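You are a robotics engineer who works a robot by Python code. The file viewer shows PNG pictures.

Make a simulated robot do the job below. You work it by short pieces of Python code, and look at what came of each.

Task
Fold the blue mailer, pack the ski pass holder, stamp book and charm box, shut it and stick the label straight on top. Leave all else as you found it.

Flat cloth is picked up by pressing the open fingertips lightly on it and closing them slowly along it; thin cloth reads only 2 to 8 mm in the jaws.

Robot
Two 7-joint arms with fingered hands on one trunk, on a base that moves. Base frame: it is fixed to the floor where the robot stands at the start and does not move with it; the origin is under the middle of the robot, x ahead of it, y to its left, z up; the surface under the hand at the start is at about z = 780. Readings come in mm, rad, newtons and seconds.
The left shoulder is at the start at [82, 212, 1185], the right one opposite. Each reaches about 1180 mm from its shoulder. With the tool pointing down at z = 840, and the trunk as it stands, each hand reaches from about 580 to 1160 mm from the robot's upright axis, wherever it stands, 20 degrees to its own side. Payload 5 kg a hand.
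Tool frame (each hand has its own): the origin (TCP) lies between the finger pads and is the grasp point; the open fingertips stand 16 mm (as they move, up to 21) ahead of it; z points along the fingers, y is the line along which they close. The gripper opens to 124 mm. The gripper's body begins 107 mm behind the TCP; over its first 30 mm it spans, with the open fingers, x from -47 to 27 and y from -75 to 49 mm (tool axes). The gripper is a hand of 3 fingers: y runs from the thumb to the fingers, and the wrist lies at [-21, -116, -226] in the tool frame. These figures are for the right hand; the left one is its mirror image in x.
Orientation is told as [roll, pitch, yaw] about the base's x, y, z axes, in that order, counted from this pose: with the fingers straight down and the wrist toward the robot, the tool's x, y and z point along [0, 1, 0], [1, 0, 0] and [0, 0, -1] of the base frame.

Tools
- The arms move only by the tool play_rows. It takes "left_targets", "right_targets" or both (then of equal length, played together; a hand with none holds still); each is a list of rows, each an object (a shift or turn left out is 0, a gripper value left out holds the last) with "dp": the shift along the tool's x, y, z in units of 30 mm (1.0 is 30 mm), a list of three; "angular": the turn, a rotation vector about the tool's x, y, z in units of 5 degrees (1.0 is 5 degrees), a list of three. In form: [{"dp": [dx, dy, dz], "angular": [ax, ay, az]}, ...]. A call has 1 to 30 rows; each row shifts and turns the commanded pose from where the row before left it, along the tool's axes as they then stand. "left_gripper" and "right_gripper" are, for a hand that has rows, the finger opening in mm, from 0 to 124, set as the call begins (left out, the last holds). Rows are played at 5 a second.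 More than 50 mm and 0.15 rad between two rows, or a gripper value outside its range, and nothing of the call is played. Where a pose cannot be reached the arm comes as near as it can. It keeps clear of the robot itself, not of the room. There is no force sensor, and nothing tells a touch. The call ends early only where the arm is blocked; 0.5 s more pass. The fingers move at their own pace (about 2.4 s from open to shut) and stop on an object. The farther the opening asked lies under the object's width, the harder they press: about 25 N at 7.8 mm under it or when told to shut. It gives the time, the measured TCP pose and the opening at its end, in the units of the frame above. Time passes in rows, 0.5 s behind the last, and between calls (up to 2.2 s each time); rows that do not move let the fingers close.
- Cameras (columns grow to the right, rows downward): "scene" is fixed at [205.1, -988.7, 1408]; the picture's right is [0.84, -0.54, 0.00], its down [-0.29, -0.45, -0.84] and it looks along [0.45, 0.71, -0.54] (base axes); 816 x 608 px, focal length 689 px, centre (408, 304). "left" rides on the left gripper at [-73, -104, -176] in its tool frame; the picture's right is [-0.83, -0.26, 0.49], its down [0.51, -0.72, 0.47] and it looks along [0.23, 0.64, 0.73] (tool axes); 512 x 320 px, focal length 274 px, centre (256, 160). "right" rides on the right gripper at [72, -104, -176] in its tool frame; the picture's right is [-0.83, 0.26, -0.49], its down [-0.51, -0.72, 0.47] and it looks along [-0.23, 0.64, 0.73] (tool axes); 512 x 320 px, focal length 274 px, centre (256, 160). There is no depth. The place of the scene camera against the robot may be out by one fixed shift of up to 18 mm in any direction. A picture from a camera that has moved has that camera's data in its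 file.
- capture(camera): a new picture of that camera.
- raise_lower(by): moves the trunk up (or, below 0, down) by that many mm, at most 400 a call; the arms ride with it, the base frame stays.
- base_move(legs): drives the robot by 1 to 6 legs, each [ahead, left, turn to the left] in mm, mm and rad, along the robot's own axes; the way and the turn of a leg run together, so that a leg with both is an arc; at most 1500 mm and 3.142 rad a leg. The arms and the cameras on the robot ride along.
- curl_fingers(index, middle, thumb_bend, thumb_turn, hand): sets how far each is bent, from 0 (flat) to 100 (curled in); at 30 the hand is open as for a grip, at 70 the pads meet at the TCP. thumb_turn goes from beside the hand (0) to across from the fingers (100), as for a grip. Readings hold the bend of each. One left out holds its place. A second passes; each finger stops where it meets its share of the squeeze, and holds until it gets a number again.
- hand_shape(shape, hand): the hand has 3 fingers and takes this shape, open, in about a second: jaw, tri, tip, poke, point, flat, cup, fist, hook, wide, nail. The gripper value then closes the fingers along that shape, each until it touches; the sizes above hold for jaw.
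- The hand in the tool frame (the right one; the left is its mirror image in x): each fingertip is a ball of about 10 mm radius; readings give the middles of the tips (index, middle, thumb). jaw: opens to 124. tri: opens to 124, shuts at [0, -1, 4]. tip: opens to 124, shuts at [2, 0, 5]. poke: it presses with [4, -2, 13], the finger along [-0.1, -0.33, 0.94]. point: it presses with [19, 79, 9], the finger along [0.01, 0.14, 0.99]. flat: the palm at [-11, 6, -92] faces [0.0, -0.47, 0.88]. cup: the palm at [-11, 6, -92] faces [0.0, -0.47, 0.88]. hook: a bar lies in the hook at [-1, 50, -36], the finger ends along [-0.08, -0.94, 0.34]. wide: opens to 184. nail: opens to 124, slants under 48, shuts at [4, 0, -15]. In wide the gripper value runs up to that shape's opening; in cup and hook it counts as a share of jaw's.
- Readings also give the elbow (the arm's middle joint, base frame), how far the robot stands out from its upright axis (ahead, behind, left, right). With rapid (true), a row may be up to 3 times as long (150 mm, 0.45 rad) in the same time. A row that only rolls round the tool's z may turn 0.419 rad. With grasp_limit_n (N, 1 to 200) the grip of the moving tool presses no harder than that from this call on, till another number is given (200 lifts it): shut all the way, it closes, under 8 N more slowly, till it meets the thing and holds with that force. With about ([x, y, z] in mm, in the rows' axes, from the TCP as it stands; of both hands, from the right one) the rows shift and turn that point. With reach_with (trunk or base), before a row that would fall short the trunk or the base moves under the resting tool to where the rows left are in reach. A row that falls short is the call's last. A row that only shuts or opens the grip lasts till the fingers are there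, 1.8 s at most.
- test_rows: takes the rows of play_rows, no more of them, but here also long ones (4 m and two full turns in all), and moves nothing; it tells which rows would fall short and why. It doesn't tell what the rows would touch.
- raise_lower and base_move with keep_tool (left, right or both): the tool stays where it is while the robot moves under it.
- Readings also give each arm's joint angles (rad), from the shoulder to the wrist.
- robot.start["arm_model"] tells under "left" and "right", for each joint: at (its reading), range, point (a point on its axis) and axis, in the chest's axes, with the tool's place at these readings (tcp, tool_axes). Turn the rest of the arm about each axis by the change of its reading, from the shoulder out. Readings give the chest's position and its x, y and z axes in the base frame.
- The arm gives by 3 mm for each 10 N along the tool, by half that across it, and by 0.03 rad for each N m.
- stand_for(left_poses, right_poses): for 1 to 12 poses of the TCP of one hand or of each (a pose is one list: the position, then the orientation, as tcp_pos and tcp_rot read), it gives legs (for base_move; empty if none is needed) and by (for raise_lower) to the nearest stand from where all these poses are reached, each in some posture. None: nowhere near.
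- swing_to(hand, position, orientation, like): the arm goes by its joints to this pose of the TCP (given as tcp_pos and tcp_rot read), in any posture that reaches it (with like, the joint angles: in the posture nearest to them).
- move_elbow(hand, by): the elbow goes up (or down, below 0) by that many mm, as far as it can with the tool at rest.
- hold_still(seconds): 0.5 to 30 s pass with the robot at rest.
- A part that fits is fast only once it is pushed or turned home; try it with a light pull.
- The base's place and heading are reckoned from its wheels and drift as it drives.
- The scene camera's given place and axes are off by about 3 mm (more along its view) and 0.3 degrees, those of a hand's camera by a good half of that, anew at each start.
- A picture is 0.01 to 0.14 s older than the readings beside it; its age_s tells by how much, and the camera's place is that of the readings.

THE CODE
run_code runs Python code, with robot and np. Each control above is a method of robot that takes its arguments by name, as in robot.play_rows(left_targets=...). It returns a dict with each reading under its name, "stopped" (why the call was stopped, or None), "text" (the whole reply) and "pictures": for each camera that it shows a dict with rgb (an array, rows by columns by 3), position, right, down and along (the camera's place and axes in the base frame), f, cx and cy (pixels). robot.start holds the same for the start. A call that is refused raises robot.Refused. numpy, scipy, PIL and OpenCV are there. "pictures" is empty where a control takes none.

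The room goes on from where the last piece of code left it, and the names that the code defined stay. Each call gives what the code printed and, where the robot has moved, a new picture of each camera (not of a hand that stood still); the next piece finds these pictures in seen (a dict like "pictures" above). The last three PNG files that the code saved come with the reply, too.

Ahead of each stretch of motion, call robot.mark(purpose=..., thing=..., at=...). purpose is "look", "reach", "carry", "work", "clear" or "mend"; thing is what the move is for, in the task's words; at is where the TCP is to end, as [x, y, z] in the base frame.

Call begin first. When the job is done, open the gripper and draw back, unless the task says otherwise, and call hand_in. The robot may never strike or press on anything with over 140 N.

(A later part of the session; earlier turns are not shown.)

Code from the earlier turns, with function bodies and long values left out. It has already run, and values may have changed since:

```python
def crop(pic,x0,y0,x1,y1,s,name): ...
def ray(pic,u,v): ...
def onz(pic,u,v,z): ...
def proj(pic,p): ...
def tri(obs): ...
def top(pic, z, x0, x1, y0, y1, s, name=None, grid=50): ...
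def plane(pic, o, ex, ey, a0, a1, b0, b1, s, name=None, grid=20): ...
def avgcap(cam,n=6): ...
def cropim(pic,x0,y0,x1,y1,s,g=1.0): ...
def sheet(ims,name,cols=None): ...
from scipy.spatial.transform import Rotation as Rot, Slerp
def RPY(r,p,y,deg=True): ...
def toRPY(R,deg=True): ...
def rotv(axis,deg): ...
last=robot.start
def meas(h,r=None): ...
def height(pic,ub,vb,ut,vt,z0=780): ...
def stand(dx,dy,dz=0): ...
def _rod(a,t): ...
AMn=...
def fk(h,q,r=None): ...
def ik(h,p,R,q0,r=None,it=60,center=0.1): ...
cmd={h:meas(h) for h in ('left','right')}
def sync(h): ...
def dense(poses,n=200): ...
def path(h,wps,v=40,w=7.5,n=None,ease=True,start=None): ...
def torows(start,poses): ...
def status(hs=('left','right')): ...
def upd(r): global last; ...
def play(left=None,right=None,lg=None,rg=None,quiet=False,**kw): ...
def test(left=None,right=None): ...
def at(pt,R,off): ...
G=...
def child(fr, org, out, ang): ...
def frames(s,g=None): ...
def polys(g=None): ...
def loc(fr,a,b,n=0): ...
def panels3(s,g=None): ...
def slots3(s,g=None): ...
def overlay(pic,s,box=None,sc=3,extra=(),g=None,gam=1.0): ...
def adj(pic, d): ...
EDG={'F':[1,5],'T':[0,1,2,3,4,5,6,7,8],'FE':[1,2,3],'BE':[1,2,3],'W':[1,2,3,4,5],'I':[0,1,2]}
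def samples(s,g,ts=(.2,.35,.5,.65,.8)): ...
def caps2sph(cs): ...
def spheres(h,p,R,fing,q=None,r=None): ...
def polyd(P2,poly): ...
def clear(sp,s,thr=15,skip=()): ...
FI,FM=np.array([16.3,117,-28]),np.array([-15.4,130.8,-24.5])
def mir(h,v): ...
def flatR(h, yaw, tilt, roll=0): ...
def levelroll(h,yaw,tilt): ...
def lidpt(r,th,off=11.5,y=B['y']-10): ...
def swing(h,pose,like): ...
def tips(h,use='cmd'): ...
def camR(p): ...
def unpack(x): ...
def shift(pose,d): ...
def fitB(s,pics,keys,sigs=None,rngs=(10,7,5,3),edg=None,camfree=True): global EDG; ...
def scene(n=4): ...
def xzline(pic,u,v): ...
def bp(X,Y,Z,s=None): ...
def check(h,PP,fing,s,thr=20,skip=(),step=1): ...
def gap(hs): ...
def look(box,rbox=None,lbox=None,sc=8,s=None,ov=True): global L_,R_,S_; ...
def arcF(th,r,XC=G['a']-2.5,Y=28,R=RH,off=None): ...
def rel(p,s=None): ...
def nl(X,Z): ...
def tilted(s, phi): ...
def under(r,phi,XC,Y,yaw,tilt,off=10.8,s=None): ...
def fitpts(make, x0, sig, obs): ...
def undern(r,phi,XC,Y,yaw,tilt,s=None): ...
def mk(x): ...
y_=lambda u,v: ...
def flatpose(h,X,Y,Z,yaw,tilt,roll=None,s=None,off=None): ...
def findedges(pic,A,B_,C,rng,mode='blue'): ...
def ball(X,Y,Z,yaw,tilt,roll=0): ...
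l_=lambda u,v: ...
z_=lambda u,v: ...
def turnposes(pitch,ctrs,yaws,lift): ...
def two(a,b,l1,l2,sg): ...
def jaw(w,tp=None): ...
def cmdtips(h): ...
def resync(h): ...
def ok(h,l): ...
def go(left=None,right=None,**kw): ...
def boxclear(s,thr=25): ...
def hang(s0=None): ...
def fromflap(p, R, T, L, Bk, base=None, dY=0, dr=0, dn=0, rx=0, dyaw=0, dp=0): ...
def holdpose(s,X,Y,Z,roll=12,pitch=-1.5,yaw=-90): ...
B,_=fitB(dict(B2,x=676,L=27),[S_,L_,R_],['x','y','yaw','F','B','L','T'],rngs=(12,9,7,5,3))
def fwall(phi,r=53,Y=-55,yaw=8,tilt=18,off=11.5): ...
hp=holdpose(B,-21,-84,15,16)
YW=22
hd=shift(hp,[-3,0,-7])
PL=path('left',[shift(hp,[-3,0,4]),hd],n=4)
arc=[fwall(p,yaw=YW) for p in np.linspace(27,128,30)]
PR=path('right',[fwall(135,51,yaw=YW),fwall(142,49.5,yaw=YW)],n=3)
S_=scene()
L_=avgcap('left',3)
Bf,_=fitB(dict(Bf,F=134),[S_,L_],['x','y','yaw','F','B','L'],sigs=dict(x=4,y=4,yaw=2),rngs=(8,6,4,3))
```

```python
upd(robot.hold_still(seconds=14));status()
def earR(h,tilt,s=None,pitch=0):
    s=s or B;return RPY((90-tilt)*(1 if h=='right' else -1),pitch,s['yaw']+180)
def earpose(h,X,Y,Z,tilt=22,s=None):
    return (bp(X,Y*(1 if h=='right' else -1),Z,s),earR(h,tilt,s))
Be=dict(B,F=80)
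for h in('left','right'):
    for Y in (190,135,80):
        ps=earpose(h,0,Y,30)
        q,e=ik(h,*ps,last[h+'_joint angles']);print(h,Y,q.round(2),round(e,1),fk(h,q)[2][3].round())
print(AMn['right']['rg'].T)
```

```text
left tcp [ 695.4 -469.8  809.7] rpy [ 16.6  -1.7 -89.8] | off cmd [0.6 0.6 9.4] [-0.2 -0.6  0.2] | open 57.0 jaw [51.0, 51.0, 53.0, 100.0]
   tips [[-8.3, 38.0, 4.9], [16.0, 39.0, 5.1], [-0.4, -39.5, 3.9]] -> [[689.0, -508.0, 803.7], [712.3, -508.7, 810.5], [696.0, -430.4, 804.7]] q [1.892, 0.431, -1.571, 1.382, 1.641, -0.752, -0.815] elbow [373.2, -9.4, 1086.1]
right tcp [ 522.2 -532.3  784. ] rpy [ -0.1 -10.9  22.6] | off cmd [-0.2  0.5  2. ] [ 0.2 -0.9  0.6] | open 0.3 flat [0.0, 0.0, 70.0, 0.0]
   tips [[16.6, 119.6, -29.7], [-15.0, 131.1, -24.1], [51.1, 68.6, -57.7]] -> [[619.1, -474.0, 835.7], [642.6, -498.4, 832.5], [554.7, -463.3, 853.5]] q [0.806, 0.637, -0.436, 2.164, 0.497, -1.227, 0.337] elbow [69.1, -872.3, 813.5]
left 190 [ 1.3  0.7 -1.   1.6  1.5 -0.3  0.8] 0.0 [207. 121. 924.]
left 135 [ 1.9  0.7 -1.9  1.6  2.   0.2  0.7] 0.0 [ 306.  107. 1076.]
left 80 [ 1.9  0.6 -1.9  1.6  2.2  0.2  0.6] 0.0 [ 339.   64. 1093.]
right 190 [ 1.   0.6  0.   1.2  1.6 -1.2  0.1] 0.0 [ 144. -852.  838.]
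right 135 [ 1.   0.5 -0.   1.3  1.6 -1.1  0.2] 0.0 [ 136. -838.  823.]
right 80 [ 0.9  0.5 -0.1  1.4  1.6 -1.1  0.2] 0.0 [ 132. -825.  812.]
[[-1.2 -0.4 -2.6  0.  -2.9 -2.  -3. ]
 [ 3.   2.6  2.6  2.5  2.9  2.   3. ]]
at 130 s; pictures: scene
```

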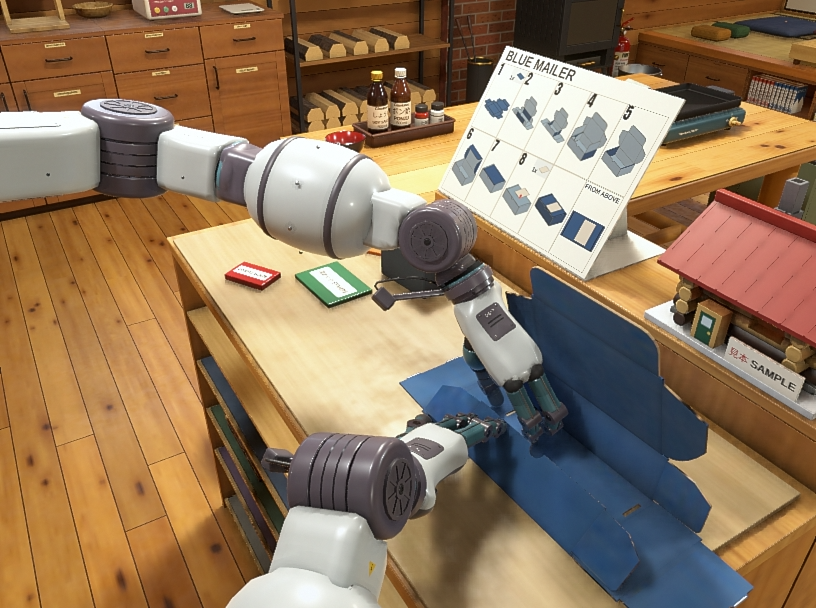

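```python
back=[fwall(p,51,yaw=YW) for p in (130,115,100,85,72)]
preR=earpose('right',0,205,46);preL=earpose('left',0,205,46)
def slerp(Ra,Rb,t): return Slerp([0,1],Rot.from_matrix([Ra,Rb]))(t).as_matrix()
Rf=back[-1][1]
wr=[ball(138,10,52,YW+6,18),(bp(185,150,20),slerp(Rf,preR[1],.35)),(bp(95,225,42),slerp(Rf,preR[1],.75)),preR]
PR0=path('right',back,v=16,ease=False);PR1=path('right',wr,v=38,start=back[-1])
print(len(PR0),len(PR1))
check('right',PR0[-1:]+PR1,'flat',Be,thr=16)
hl=cmd['left'];Rl=hl[1]
wl=[shift(hl,[0,0,22]),(bp(-8,-115,55),slerp(Rl,preL[1],.12)),(bp(0,-175,62),slerp(Rl,preL[1],.5)),preL]
PL1=path('left',wl,v=30,n=len(PR1));print(len(path('left',wl,v=30)))
check('left',PL1,jaw(58),Be,thr=14,skip=('mat','table','base','O-'))
test(left=PL1,right=PR0+PR1)
```

```text
4 14
0 [ 463.8 -533.9  787.4] 0.0 {('middle', 'F'): 6.9}
5 [ 453.4 -666.6  801.7] 0.0 {('middle', 'F'): 14.6}
6 [ 478.8 -691.3  806. ] 0.0 {('index', 'F'): 10.0, ('middle', 'F'): 7.7, ('index', 'FE+'): 11.8, ('middle', 'FE+'): -9.2}
7 [ 502.  -714.3  810.7] 0.0 {('index', 'FE+'): 2.9, ('middle', 'FE+'): 3.9}
18
0 [ 694.8 -470.4  820.9] 0.0 {('wrist', 'W-'): 10.8}
2 [ 682.6 -431.9  845.7] 0.0 {('palm', 'L'): 8.5, ('palm', 'W-'): 8.7}
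3 [ 679.8 -416.5  848.1] 0.0 {('middle', 'L'): 9.5, ('palm', 'L'): 12.2, ('middle', 'W-'): 6.6, ('palm', 'W-'): 0.5}
4 [ 677.5 -402.7  849.8] 0.0 {('middle', 'L'): 9.4, ('middle', 'W-'): 0.1, ('palm', 'W-'): -6.2}
5 [ 675.9 -390.9  850.9] 0.0 {('middle', 'W-'): -3.5, ('palm', 'W-'): 3.3}
6 [ 675.1 -381.6  851.3] 0.0 {('index', 'W-'): 12.3, ('middle', 'W-'): -2.0}
7 [ 674.9 -374.4  851. ] 0.0 {('index', 'W-'): 7.8, ('middle', 'W-'): 13.5}
left 14 every row is in reach
left fingertips at the last pose, as now bent (base frame): [[713.0, -356.0, 841.0], [714.0, -347.0, 818.0], [635.0, -353.0, 833.0]]
right 18 every row is in reach
right fingertips at the last pose, as now bent (base frame): [[803.0, -778.0, 860.0], [815.0, -784.0, 829.0], [753.0, -792.0, 903.0]]
at 130 s; pictures: scene
```

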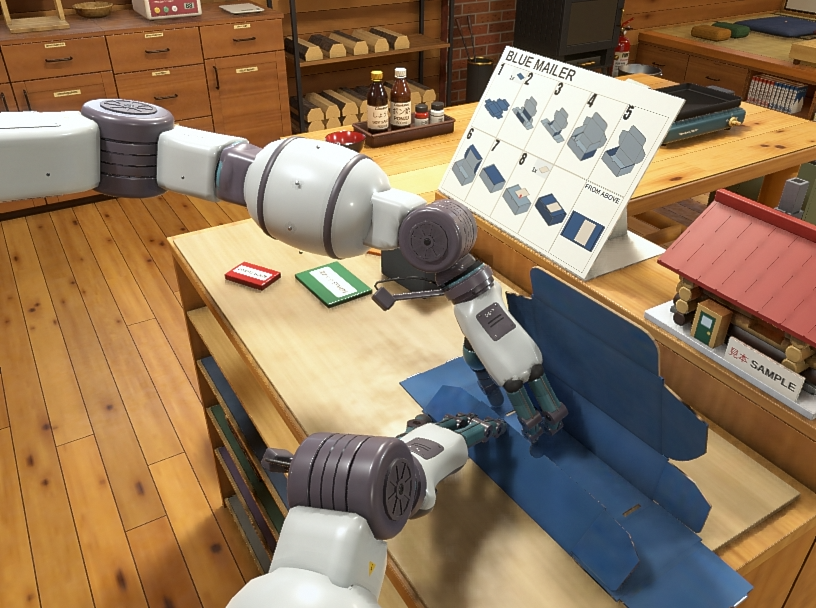

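```python
wr=[ball(135,10,66,YW+6,18),at(bp(108,140,92),slerp(Rf,preR[1],.35),FM),at(bp(10,212,78),slerp(Rf,preR[1],.72),FM),preR]
PR1=path('right',wr,v=32,start=back[-1],n=17)
check('right',PR0[-1:]+PR1,'flat',Be,thr=18)
wl=[shift(hl,[0,0,22]),(bp(0,-128,48),RPY(15,-12,-87)),(bp(8,-190,55),slerp(RPY(15,-20,-85),preL[1],.25)),(bp(4,-208,52),slerp(RPY(15,-20,-85),preL[1],.65)),preL]
PL1=path('left',wl,v=30,n=len(PR1));print(len(path('left',wl,v=30)))
check('left',PL1,jaw(58),Be,thr=14,skip=('mat','table','base','O-'))
for h,P in(('left',PL1),('right',PR1)):
    print(h,max(np.linalg.norm(a[0]-b[0]) for a,b in zip(P,P[1:])),max(np.degrees(Rot.from_matrix(a[1].T@b[1]).magnitude()) for a,b in zip(P,P[1:])))
```

```text
0 [ 463.8 -533.9  787.4] 0.0 {('middle', 'F'): 6.9}
1 [ 454.7 -546.5  790.3] 0.0 {('middle', 'F'): 16.1}
19
0 [ 694.8 -470.4  817.9] 0.0 {('wrist', 'W-'): 10.3}
left 29.890621955372705 8.012645913213461
right 28.867878862091374 6.766318815544962
at 130 s; pictures: none, as the robot has not moved
```

```python
robot.mark(purpose='clear',thing='blue mailer front wall',at=[float(v) for v in back[-1][0]])
go(right=PR0,quiet=True)
robot.mark(purpose='reach',thing='blue mailer ears',at=[float(v) for v in preR[0]])
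PL1=path('left',wl,v=30,n=19);PR1=path('right',wr,v=32,n=19)
go(left=PL1,right=PR1,lg=110,quiet=True)
for h in('left','right'): upd(robot.hand_shape(shape='wide',hand=h))
status()
S_=scene();L_=avgcap('left',3);R_=avgcap('right',3)
B,ps=fitB(dict(B,F=80),[S_,L_,R_],['x','y','yaw','F','B','L'],sigs=dict(x=6,y=6,yaw=3),rngs=(10,8,6,4,3))
look((350,230,816,608),(0,0,512,320),(0,0,512,320))
```

```text
left tcp [ 675.6 -347.3  835.6] rpy [-68.   -0.1   1.1] | off cmd [1.1 2.5 0.3] [ 0.  -0.1  0. ] | open 183.5 wide [14.0, 16.0, 0.0, 100.0]
   tips [[-8.0, 101.2, -19.4], [16.4, 100.7, -18.2], [-0.1, -103.4, -20.4]] -> [[776.5, -330.4, 850.5], [775.9, -322.4, 827.4], [571.8, -330.4, 843.1]] q [1.67, 0.841, -1.559, 1.632, 2.403, -0.028, 0.169] elbow [249.6, 156.0, 1038.0]
right tcp [ 681.9 -758.4  834.2] rpy [67.9  0.2  1.4] | off cmd [-0.3  1.3 -1.1] [-0.1  0.2  0.3] | open 153.4 wide [14.0, 15.0, 3.0, 78.0]
   tips [[8.5, 101.6, -20.8], [-16.3, 104.6, -17.8], [12.9, -90.7, -11.2]] -> [[783.9, -772.0, 849.6], [787.0, -778.5, 825.5], [591.4, -766.1, 850.6]] q [1.014, 0.677, -0.106, 1.223, 1.813, -1.129, 0.073] elbow [137.0, -895.7, 869.9]
fit [162, 80, 62] rms 0.39 {'x': 678.8, 'y': -555.3, 'yaw': -178.8, 'F': 54.9, 'B': 83.1, 'L': 23.8}
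at 139 s; pictures: scene, right, left, a.png, b.png, c.png
```

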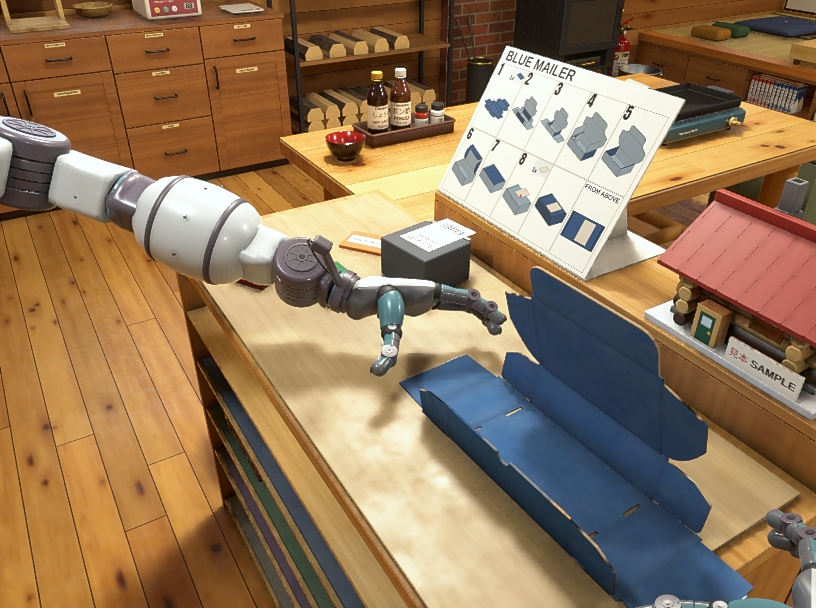

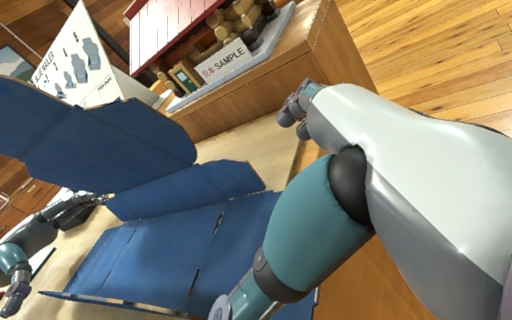

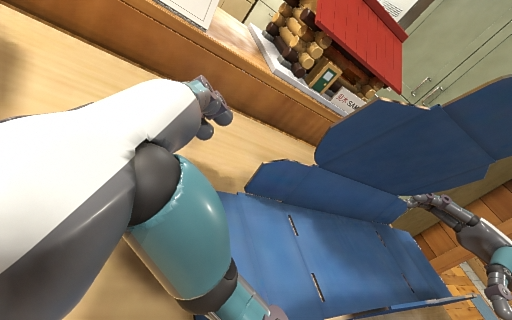

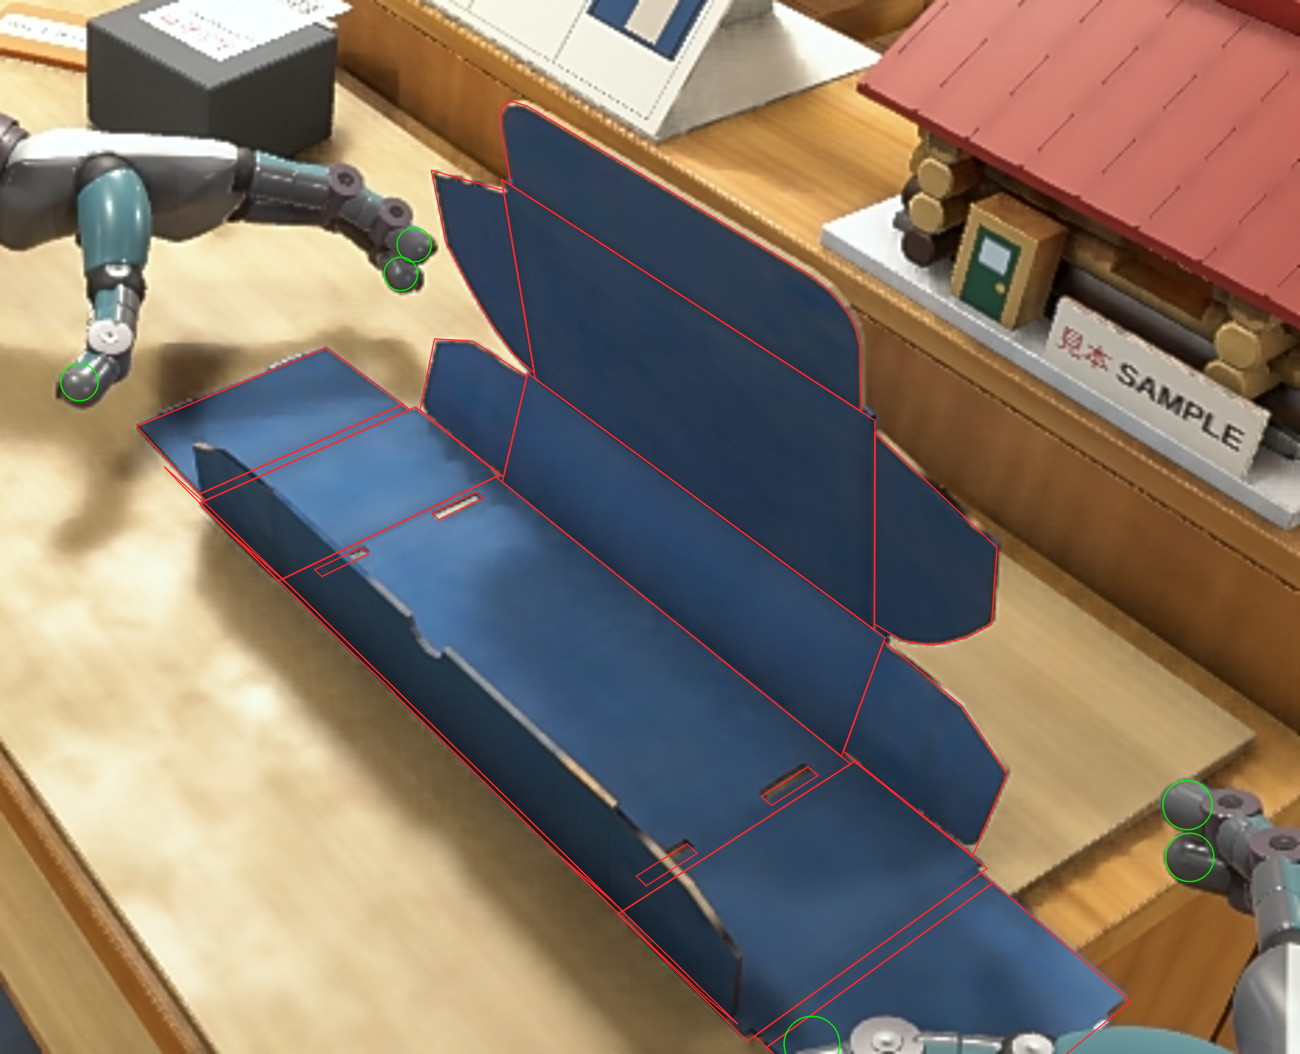

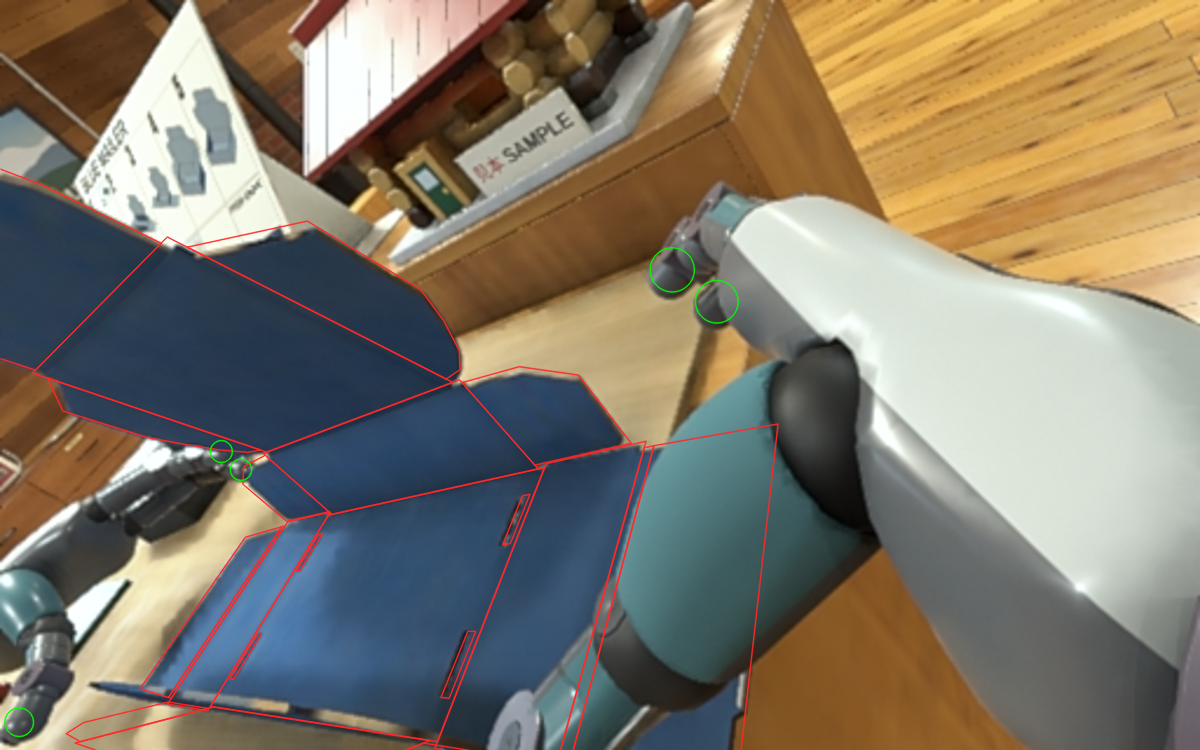

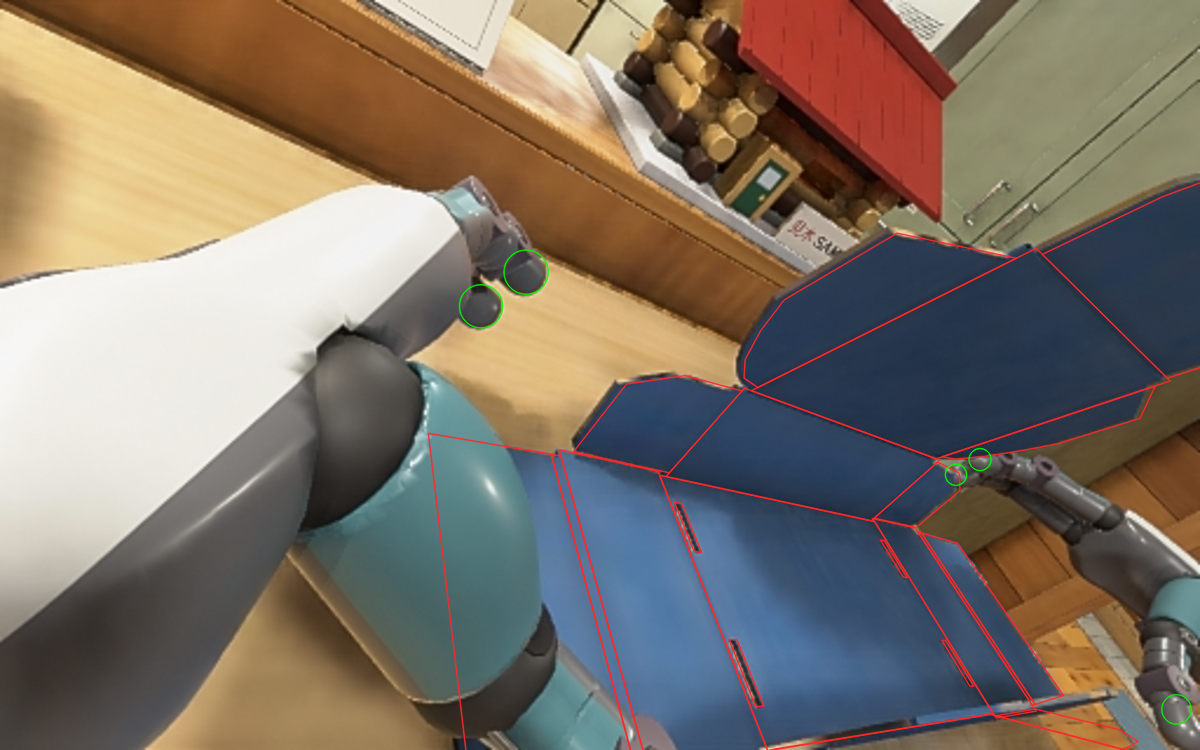

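```python
sc_=1300/466
for F_ in (76,80,84,88):
    f=frames(dict(B,F=F_))['F'];print(F_,(proj(S_,loc(f,G['hf'],G['bw']+1.5,-1))-[350,230])*sc_,(proj(S_,loc(f,G['e3'],-(G['bw']+G['el']),-1))-[350,230])*sc_,(proj(S_,loc(f,G['e3'],(G['bw']+G['el']),-1))-[350,230])*sc_)
B['F']=83
look((350,330,700,608),None,None)
status()
```

```text
76 [605.8 814.5] [190.5 445. ] [736.4 963.1]
80 [614.9 807.2] [196.1 441.4] [743.1 957.4]
84 [624.  800.5] [201.7 438.1] [749.7 952. ]
88 [633.1 794.4] [207.4 435.2] [756.3 947.1]
left tcp [ 675.6 -347.3  835.6] rpy [-68.   -0.1   1.1] | off cmd [1.1 2.5 0.3] [ 0.  -0.1  0. ] | open 183.5 wide [14.0, 16.0, 0.0, 100.0]
   tips [[-8.0, 101.2, -19.4], [16.4, 100.7, -18.2], [-0.1, -103.4, -20.4]] -> [[776.5, -330.4, 850.5], [775.9, -322.4, 827.4], [571.8, -330.4, 843.1]] q [1.67, 0.841, -1.559, 1.632, 2.403, -0.028, 0.169] elbow [249.6, 156.0, 1038.0]
right tcp [ 681.9 -758.4  834.2] rpy [67.9  0.2  1.4] | off cmd [-0.3  1.3 -1.1] [-0.1  0.2  0.3] | open 153.4 wide [14.0, 15.0, 3.0, 78.0]
   tips [[8.5, 101.6, -20.8], [-16.3, 104.6, -17.8], [12.9, -90.7, -11.2]] -> [[783.9, -772.0, 849.6], [787.0, -778.5, 825.5], [591.4, -766.1, 850.6]] q [1.014, 0.677, -0.106, 1.223, 1.813, -1.129, 0.073] elbow [137.0, -895.7, 869.9]
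at 139 s; pictures: a.png
```

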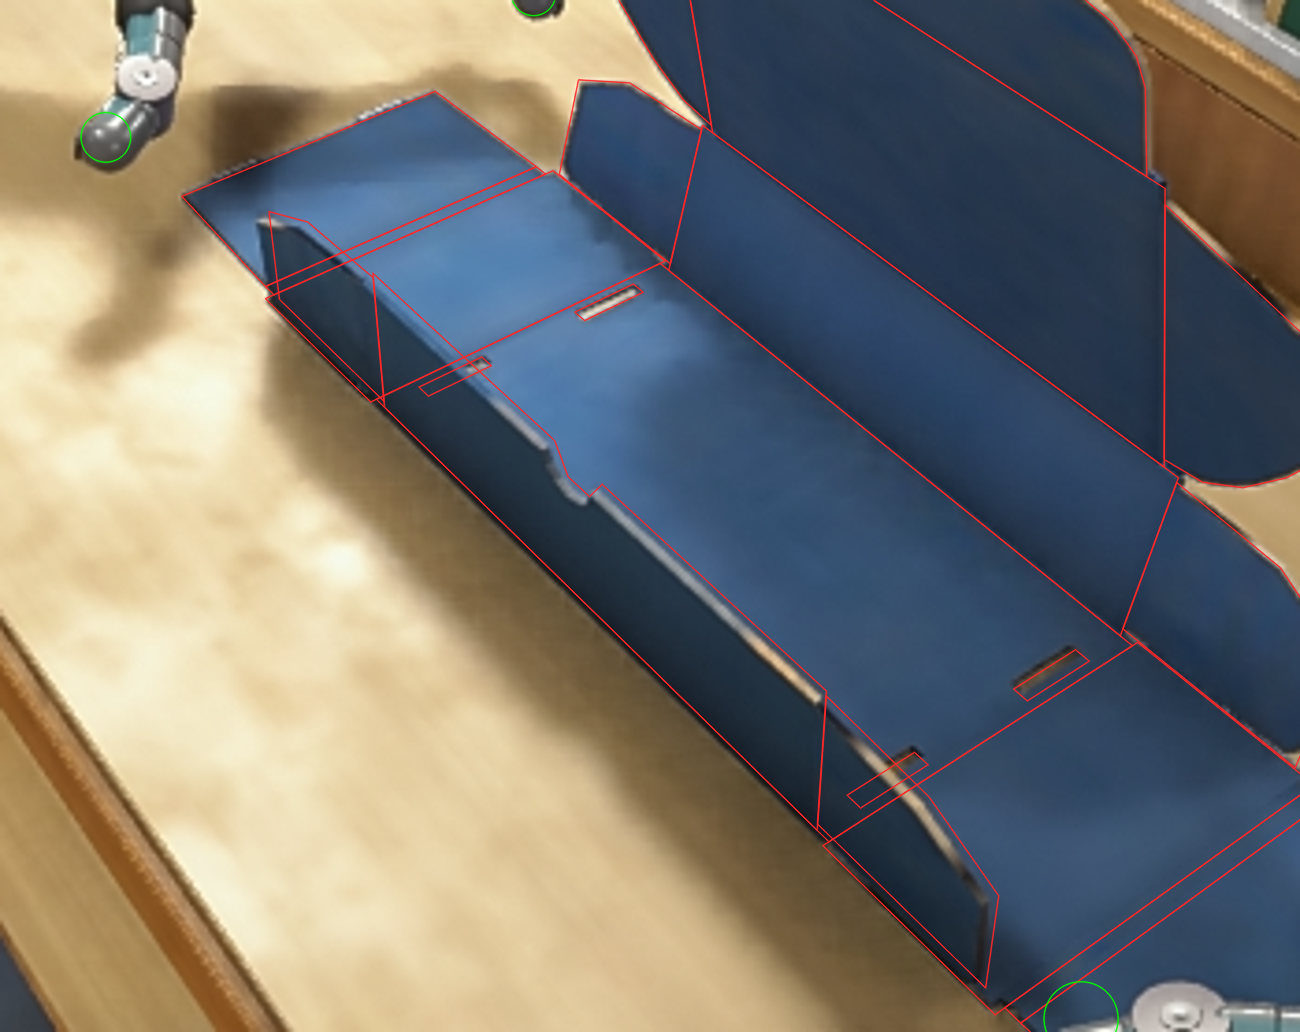

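```python
B['F']=79
e1={h:earpose(h,0.5,146,31.5) for h in('left','right')}
e1['left']=shift(e1['left'],[0,-2,0]);e1['right']=shift(e1['right'],[0,-1,0])
robot.mark(purpose='reach',thing='blue mailer ears',at=[float(v) for v in e1['right'][0]])
go(left=path('left',[e1['left']],n=5),right=path('right',[e1['right']],n=5),lg=172,rg=172,grasp_limit_n=20)
for h in('left','right'):print(h,rel(tips(h,'meas')))
look((350,280,816,608),(100,100,400,320),(120,100,450,320))
```

```text
left tcp [ 674.4 -408.4  821.5] rpy [-67.9  -0.1   0.6] | off cmd [-0.7  2.9  0.7] [ 0.1 -0.1 -0.7] | open 174.3 wide [19.0, 19.0, 0.0, 100.0]
   tips [[-8.1, 96.0, -12.6], [15.7, 96.2, -11.7], [1.4, -98.0, -15.9]] -> [[770.3, -398.8, 833.8], [770.4, -390.7, 811.5], [576.2, -394.1, 826.1]] q [1.723, 0.742, -1.658, 1.609, 2.402, 0.061, 0.204] elbow [284.2, 121.4, 1040.5]
right tcp [ 682.2 -703.8  820.4] rpy [68.   0.2  1.9] | off cmd [ 0.8 -1.5 -0.4] [0.  0.2 0.7] | open 172.9 wide [19.0, 19.0, 0.0, 100.0]
   tips [[7.5, 94.8, -13.4], [-15.7, 95.9, -12.8], [-0.5, -98.3, -15.8]] -> [[777.3, -710.2, 832.0], [778.6, -718.3, 810.3], [584.5, -722.0, 826.2]] q [0.986, 0.634, -0.136, 1.297, 1.765, -1.07, 0.119] elbow [135.3, -878.9, 849.0]
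left [[ -94.9 -154.5   44.5]
 [ -95.2 -162.6   22.2]
 [  99.  -163.3   36.8]]
right [[-95.2 157.   42.7]
 [-96.3 165.1  21. ]
 [ 97.8 164.6  36.9]]
at 140 s; pictures: scene, right, left, a.png, b.png, c.png
```

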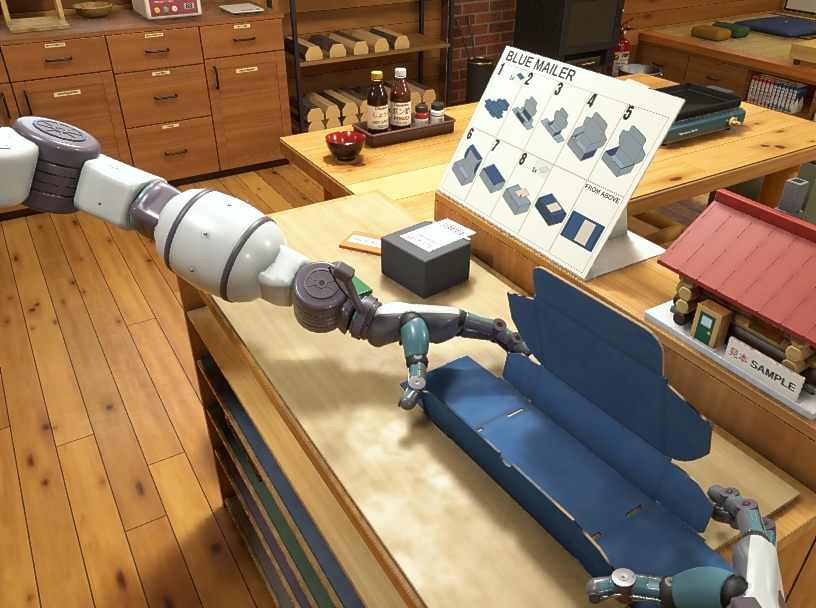

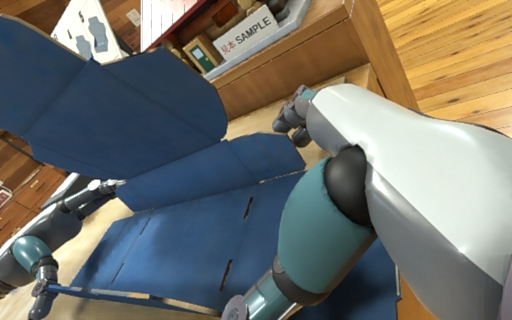

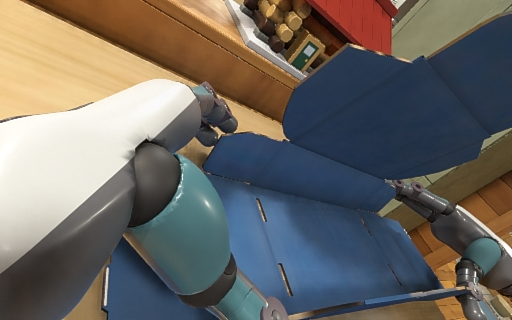

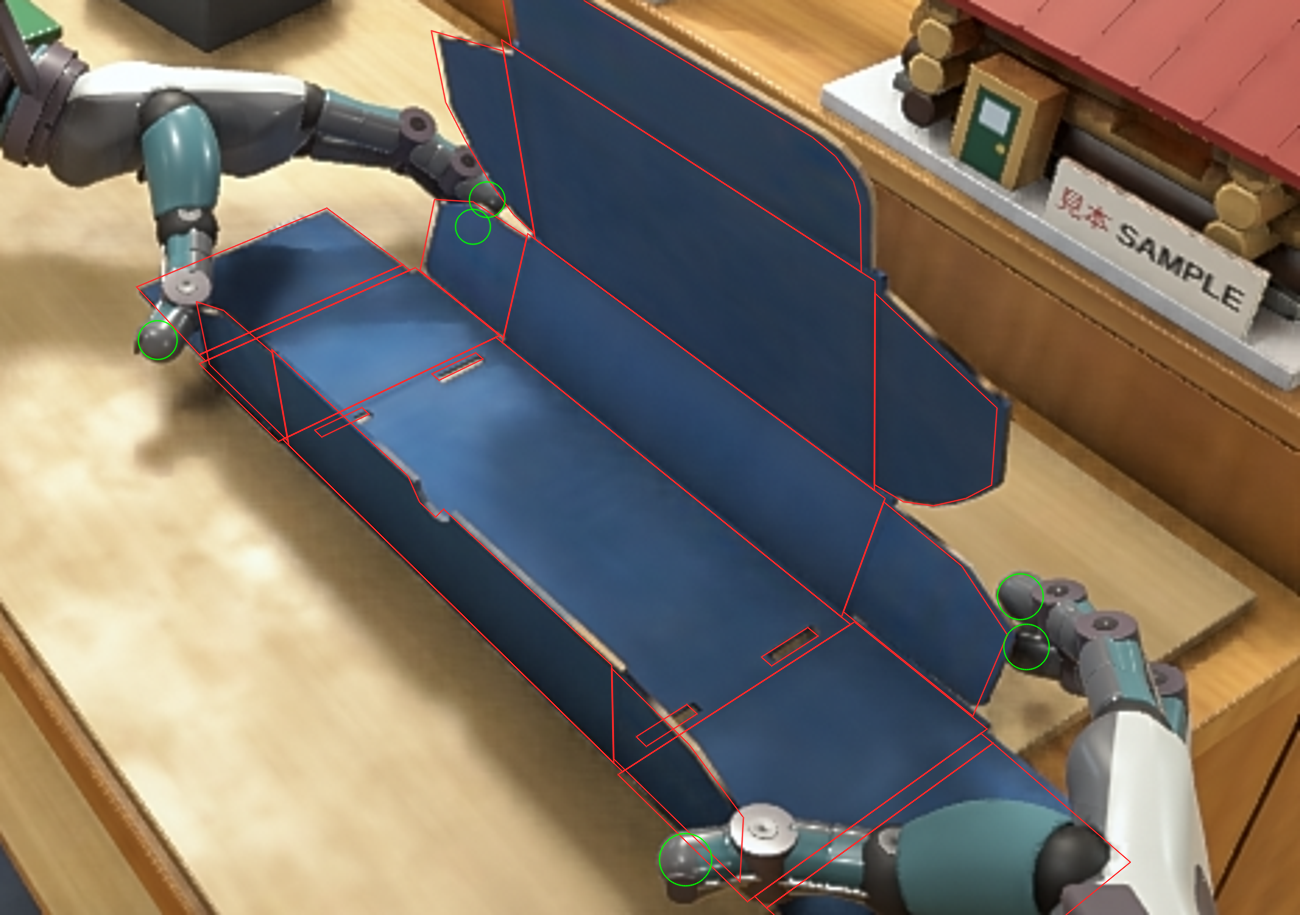

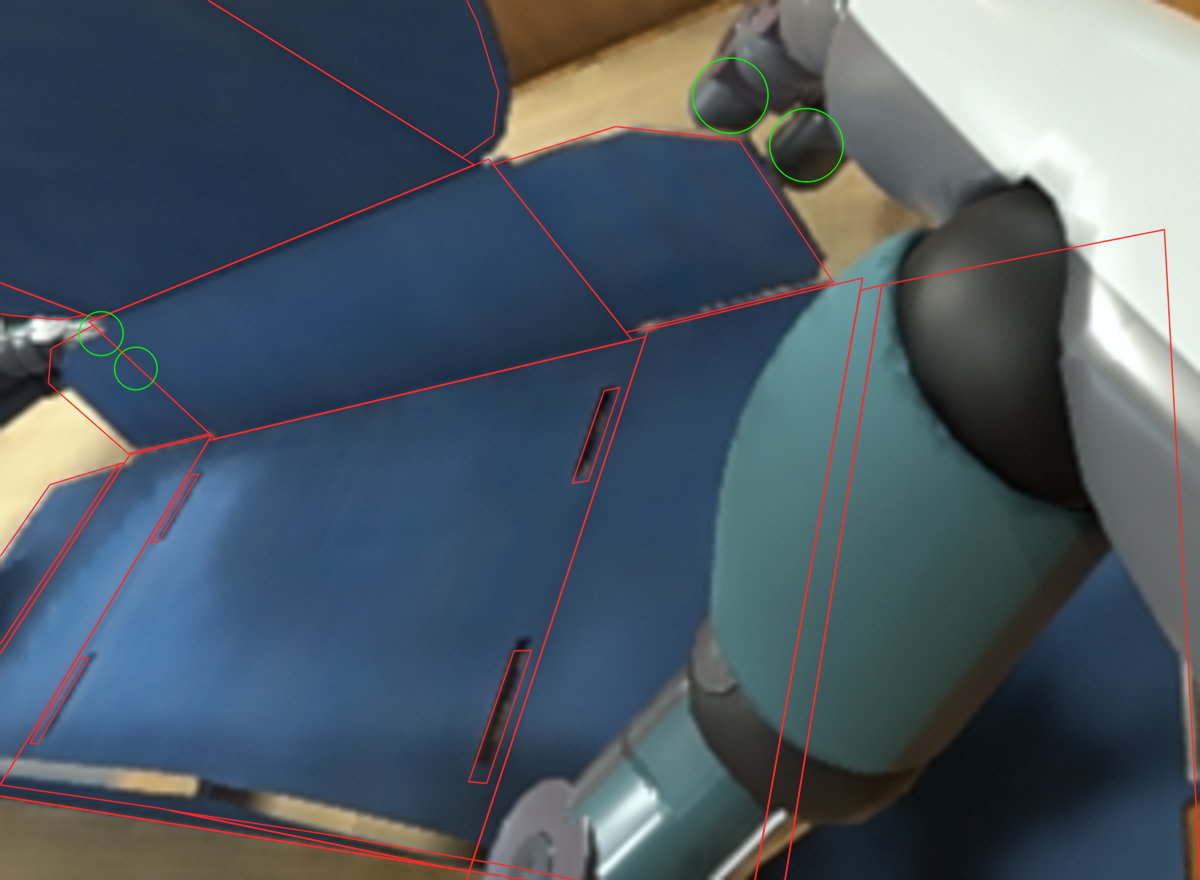

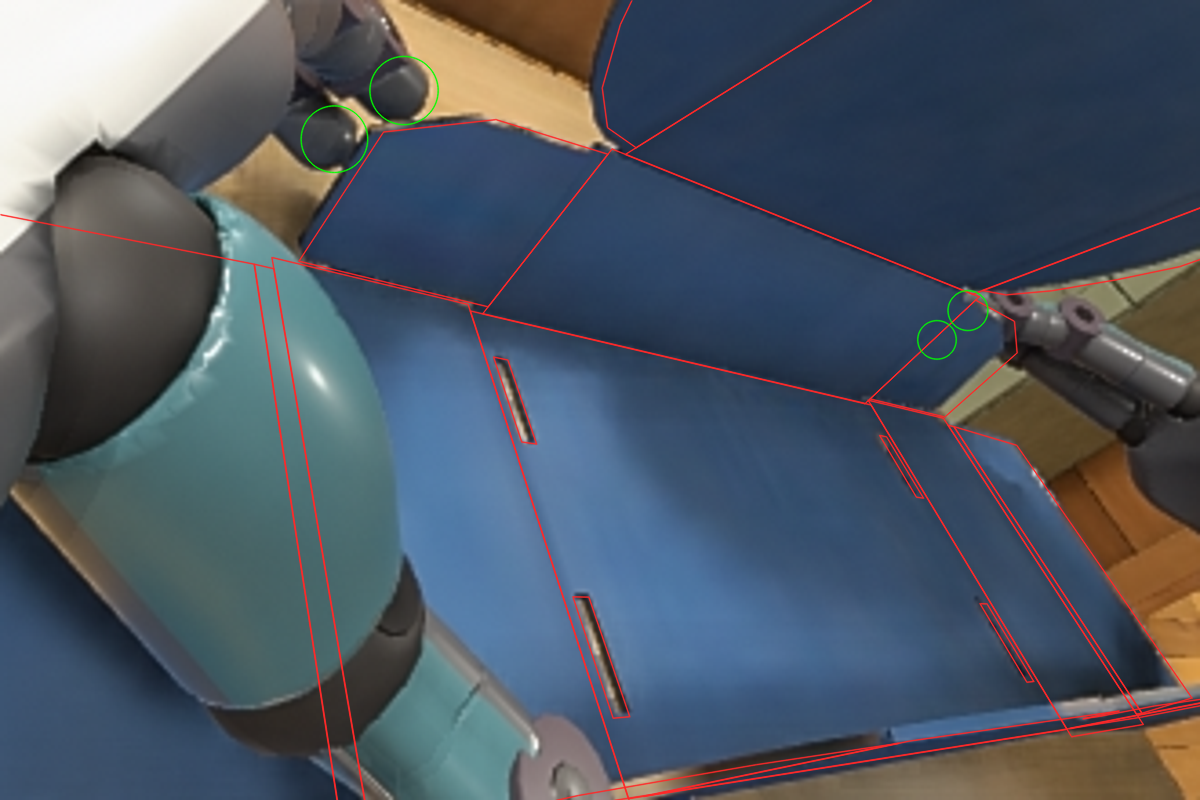

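```python
B,ps=fitB(B,[S_,L_,R_],['x','y','yaw','B','L'],sigs=dict(x=6,y=6,yaw=3),rngs=(6,4,3),edg={k:v for k,v in EDG.items() if k not in('F','FE')})
Ys=[145,144,144,144,144,144,143,142,140,138,135,132,130]
PP={h:[shift(earpose(h,0.5,Y,31.5),[0,-2 if h=='left' else 0,0]) for Y in Ys] for h in('left','right')}
robot.mark(purpose='work',thing='blue mailer ears',at=[float(v) for v in earpose('right',0,85,31)[0]])
go(left=PP['left'],right=PP['right'],lg=46,rg=46)
for h in('left','right'):print(h,rel(tips(h,'meas')))
Bt=dict(B,**{k:70 for k in('FE+','FE-','BE+','BE-')})
look((350,280,816,608),(60,100,400,320),(120,100,460,320),s=Bt)
```

```text
fit [109, 82, 67] rms 0.42 {'x': 680.1, 'y': -557.8, 'yaw': -178.4, 'B': 82.6, 'L': 23.9}
left tcp [ 675.6 -427.7  820.5] rpy [-67.8   0.1   1.4] | off cmd [-0.2  2.2 -0.3] [ 0.2  0.1 -0.2] | open 107.3 wide [42.0, 44.0, 35.0, 98.0]
   tips [[-7.6, 52.3, 6.1], [16.6, 48.7, 5.0], [1.3, -68.8, 3.4]] -> [[728.1, -434.9, 825.2], [724.2, -424.9, 803.2], [606.9, -432.1, 818.1]] q [1.749, 0.71, -1.695, 1.614, 2.539, 0.113, 0.093] elbow [296.4, 110.3, 1043.6]
right tcp [ 685.5 -686.1  820. ] rpy [68.   0.3  2.1] | off cmd [ 2.2  1.7 -0.8] [-0.1  0.3  0.5] | open 145.8 wide [31.0, 31.0, 0.0, 100.0]
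   tips [[8.0, 74.4, 0.6], [-15.5, 70.4, 2.7], [0.0, -85.1, -6.1]] -> [[759.8, -679.8, 826.7], [755.9, -686.8, 804.2], [600.7, -694.9, 822.8]] q [0.99, 0.621, -0.15, 1.316, 1.747, -1.051, 0.141] elbow [135.8, -874.0, 844.9]
left [[ -51.5 -121.5   35.9]
 [ -47.9 -131.6   13.9]
 [  69.6 -127.8   28.8]]
right [[-76.2 124.2  37.4]
 [-72.1 131.1  14.9]
 [ 83.3 134.8  33.5]]
at 145 s; pictures: scene, right, left, a.png, b.png, c.png
```

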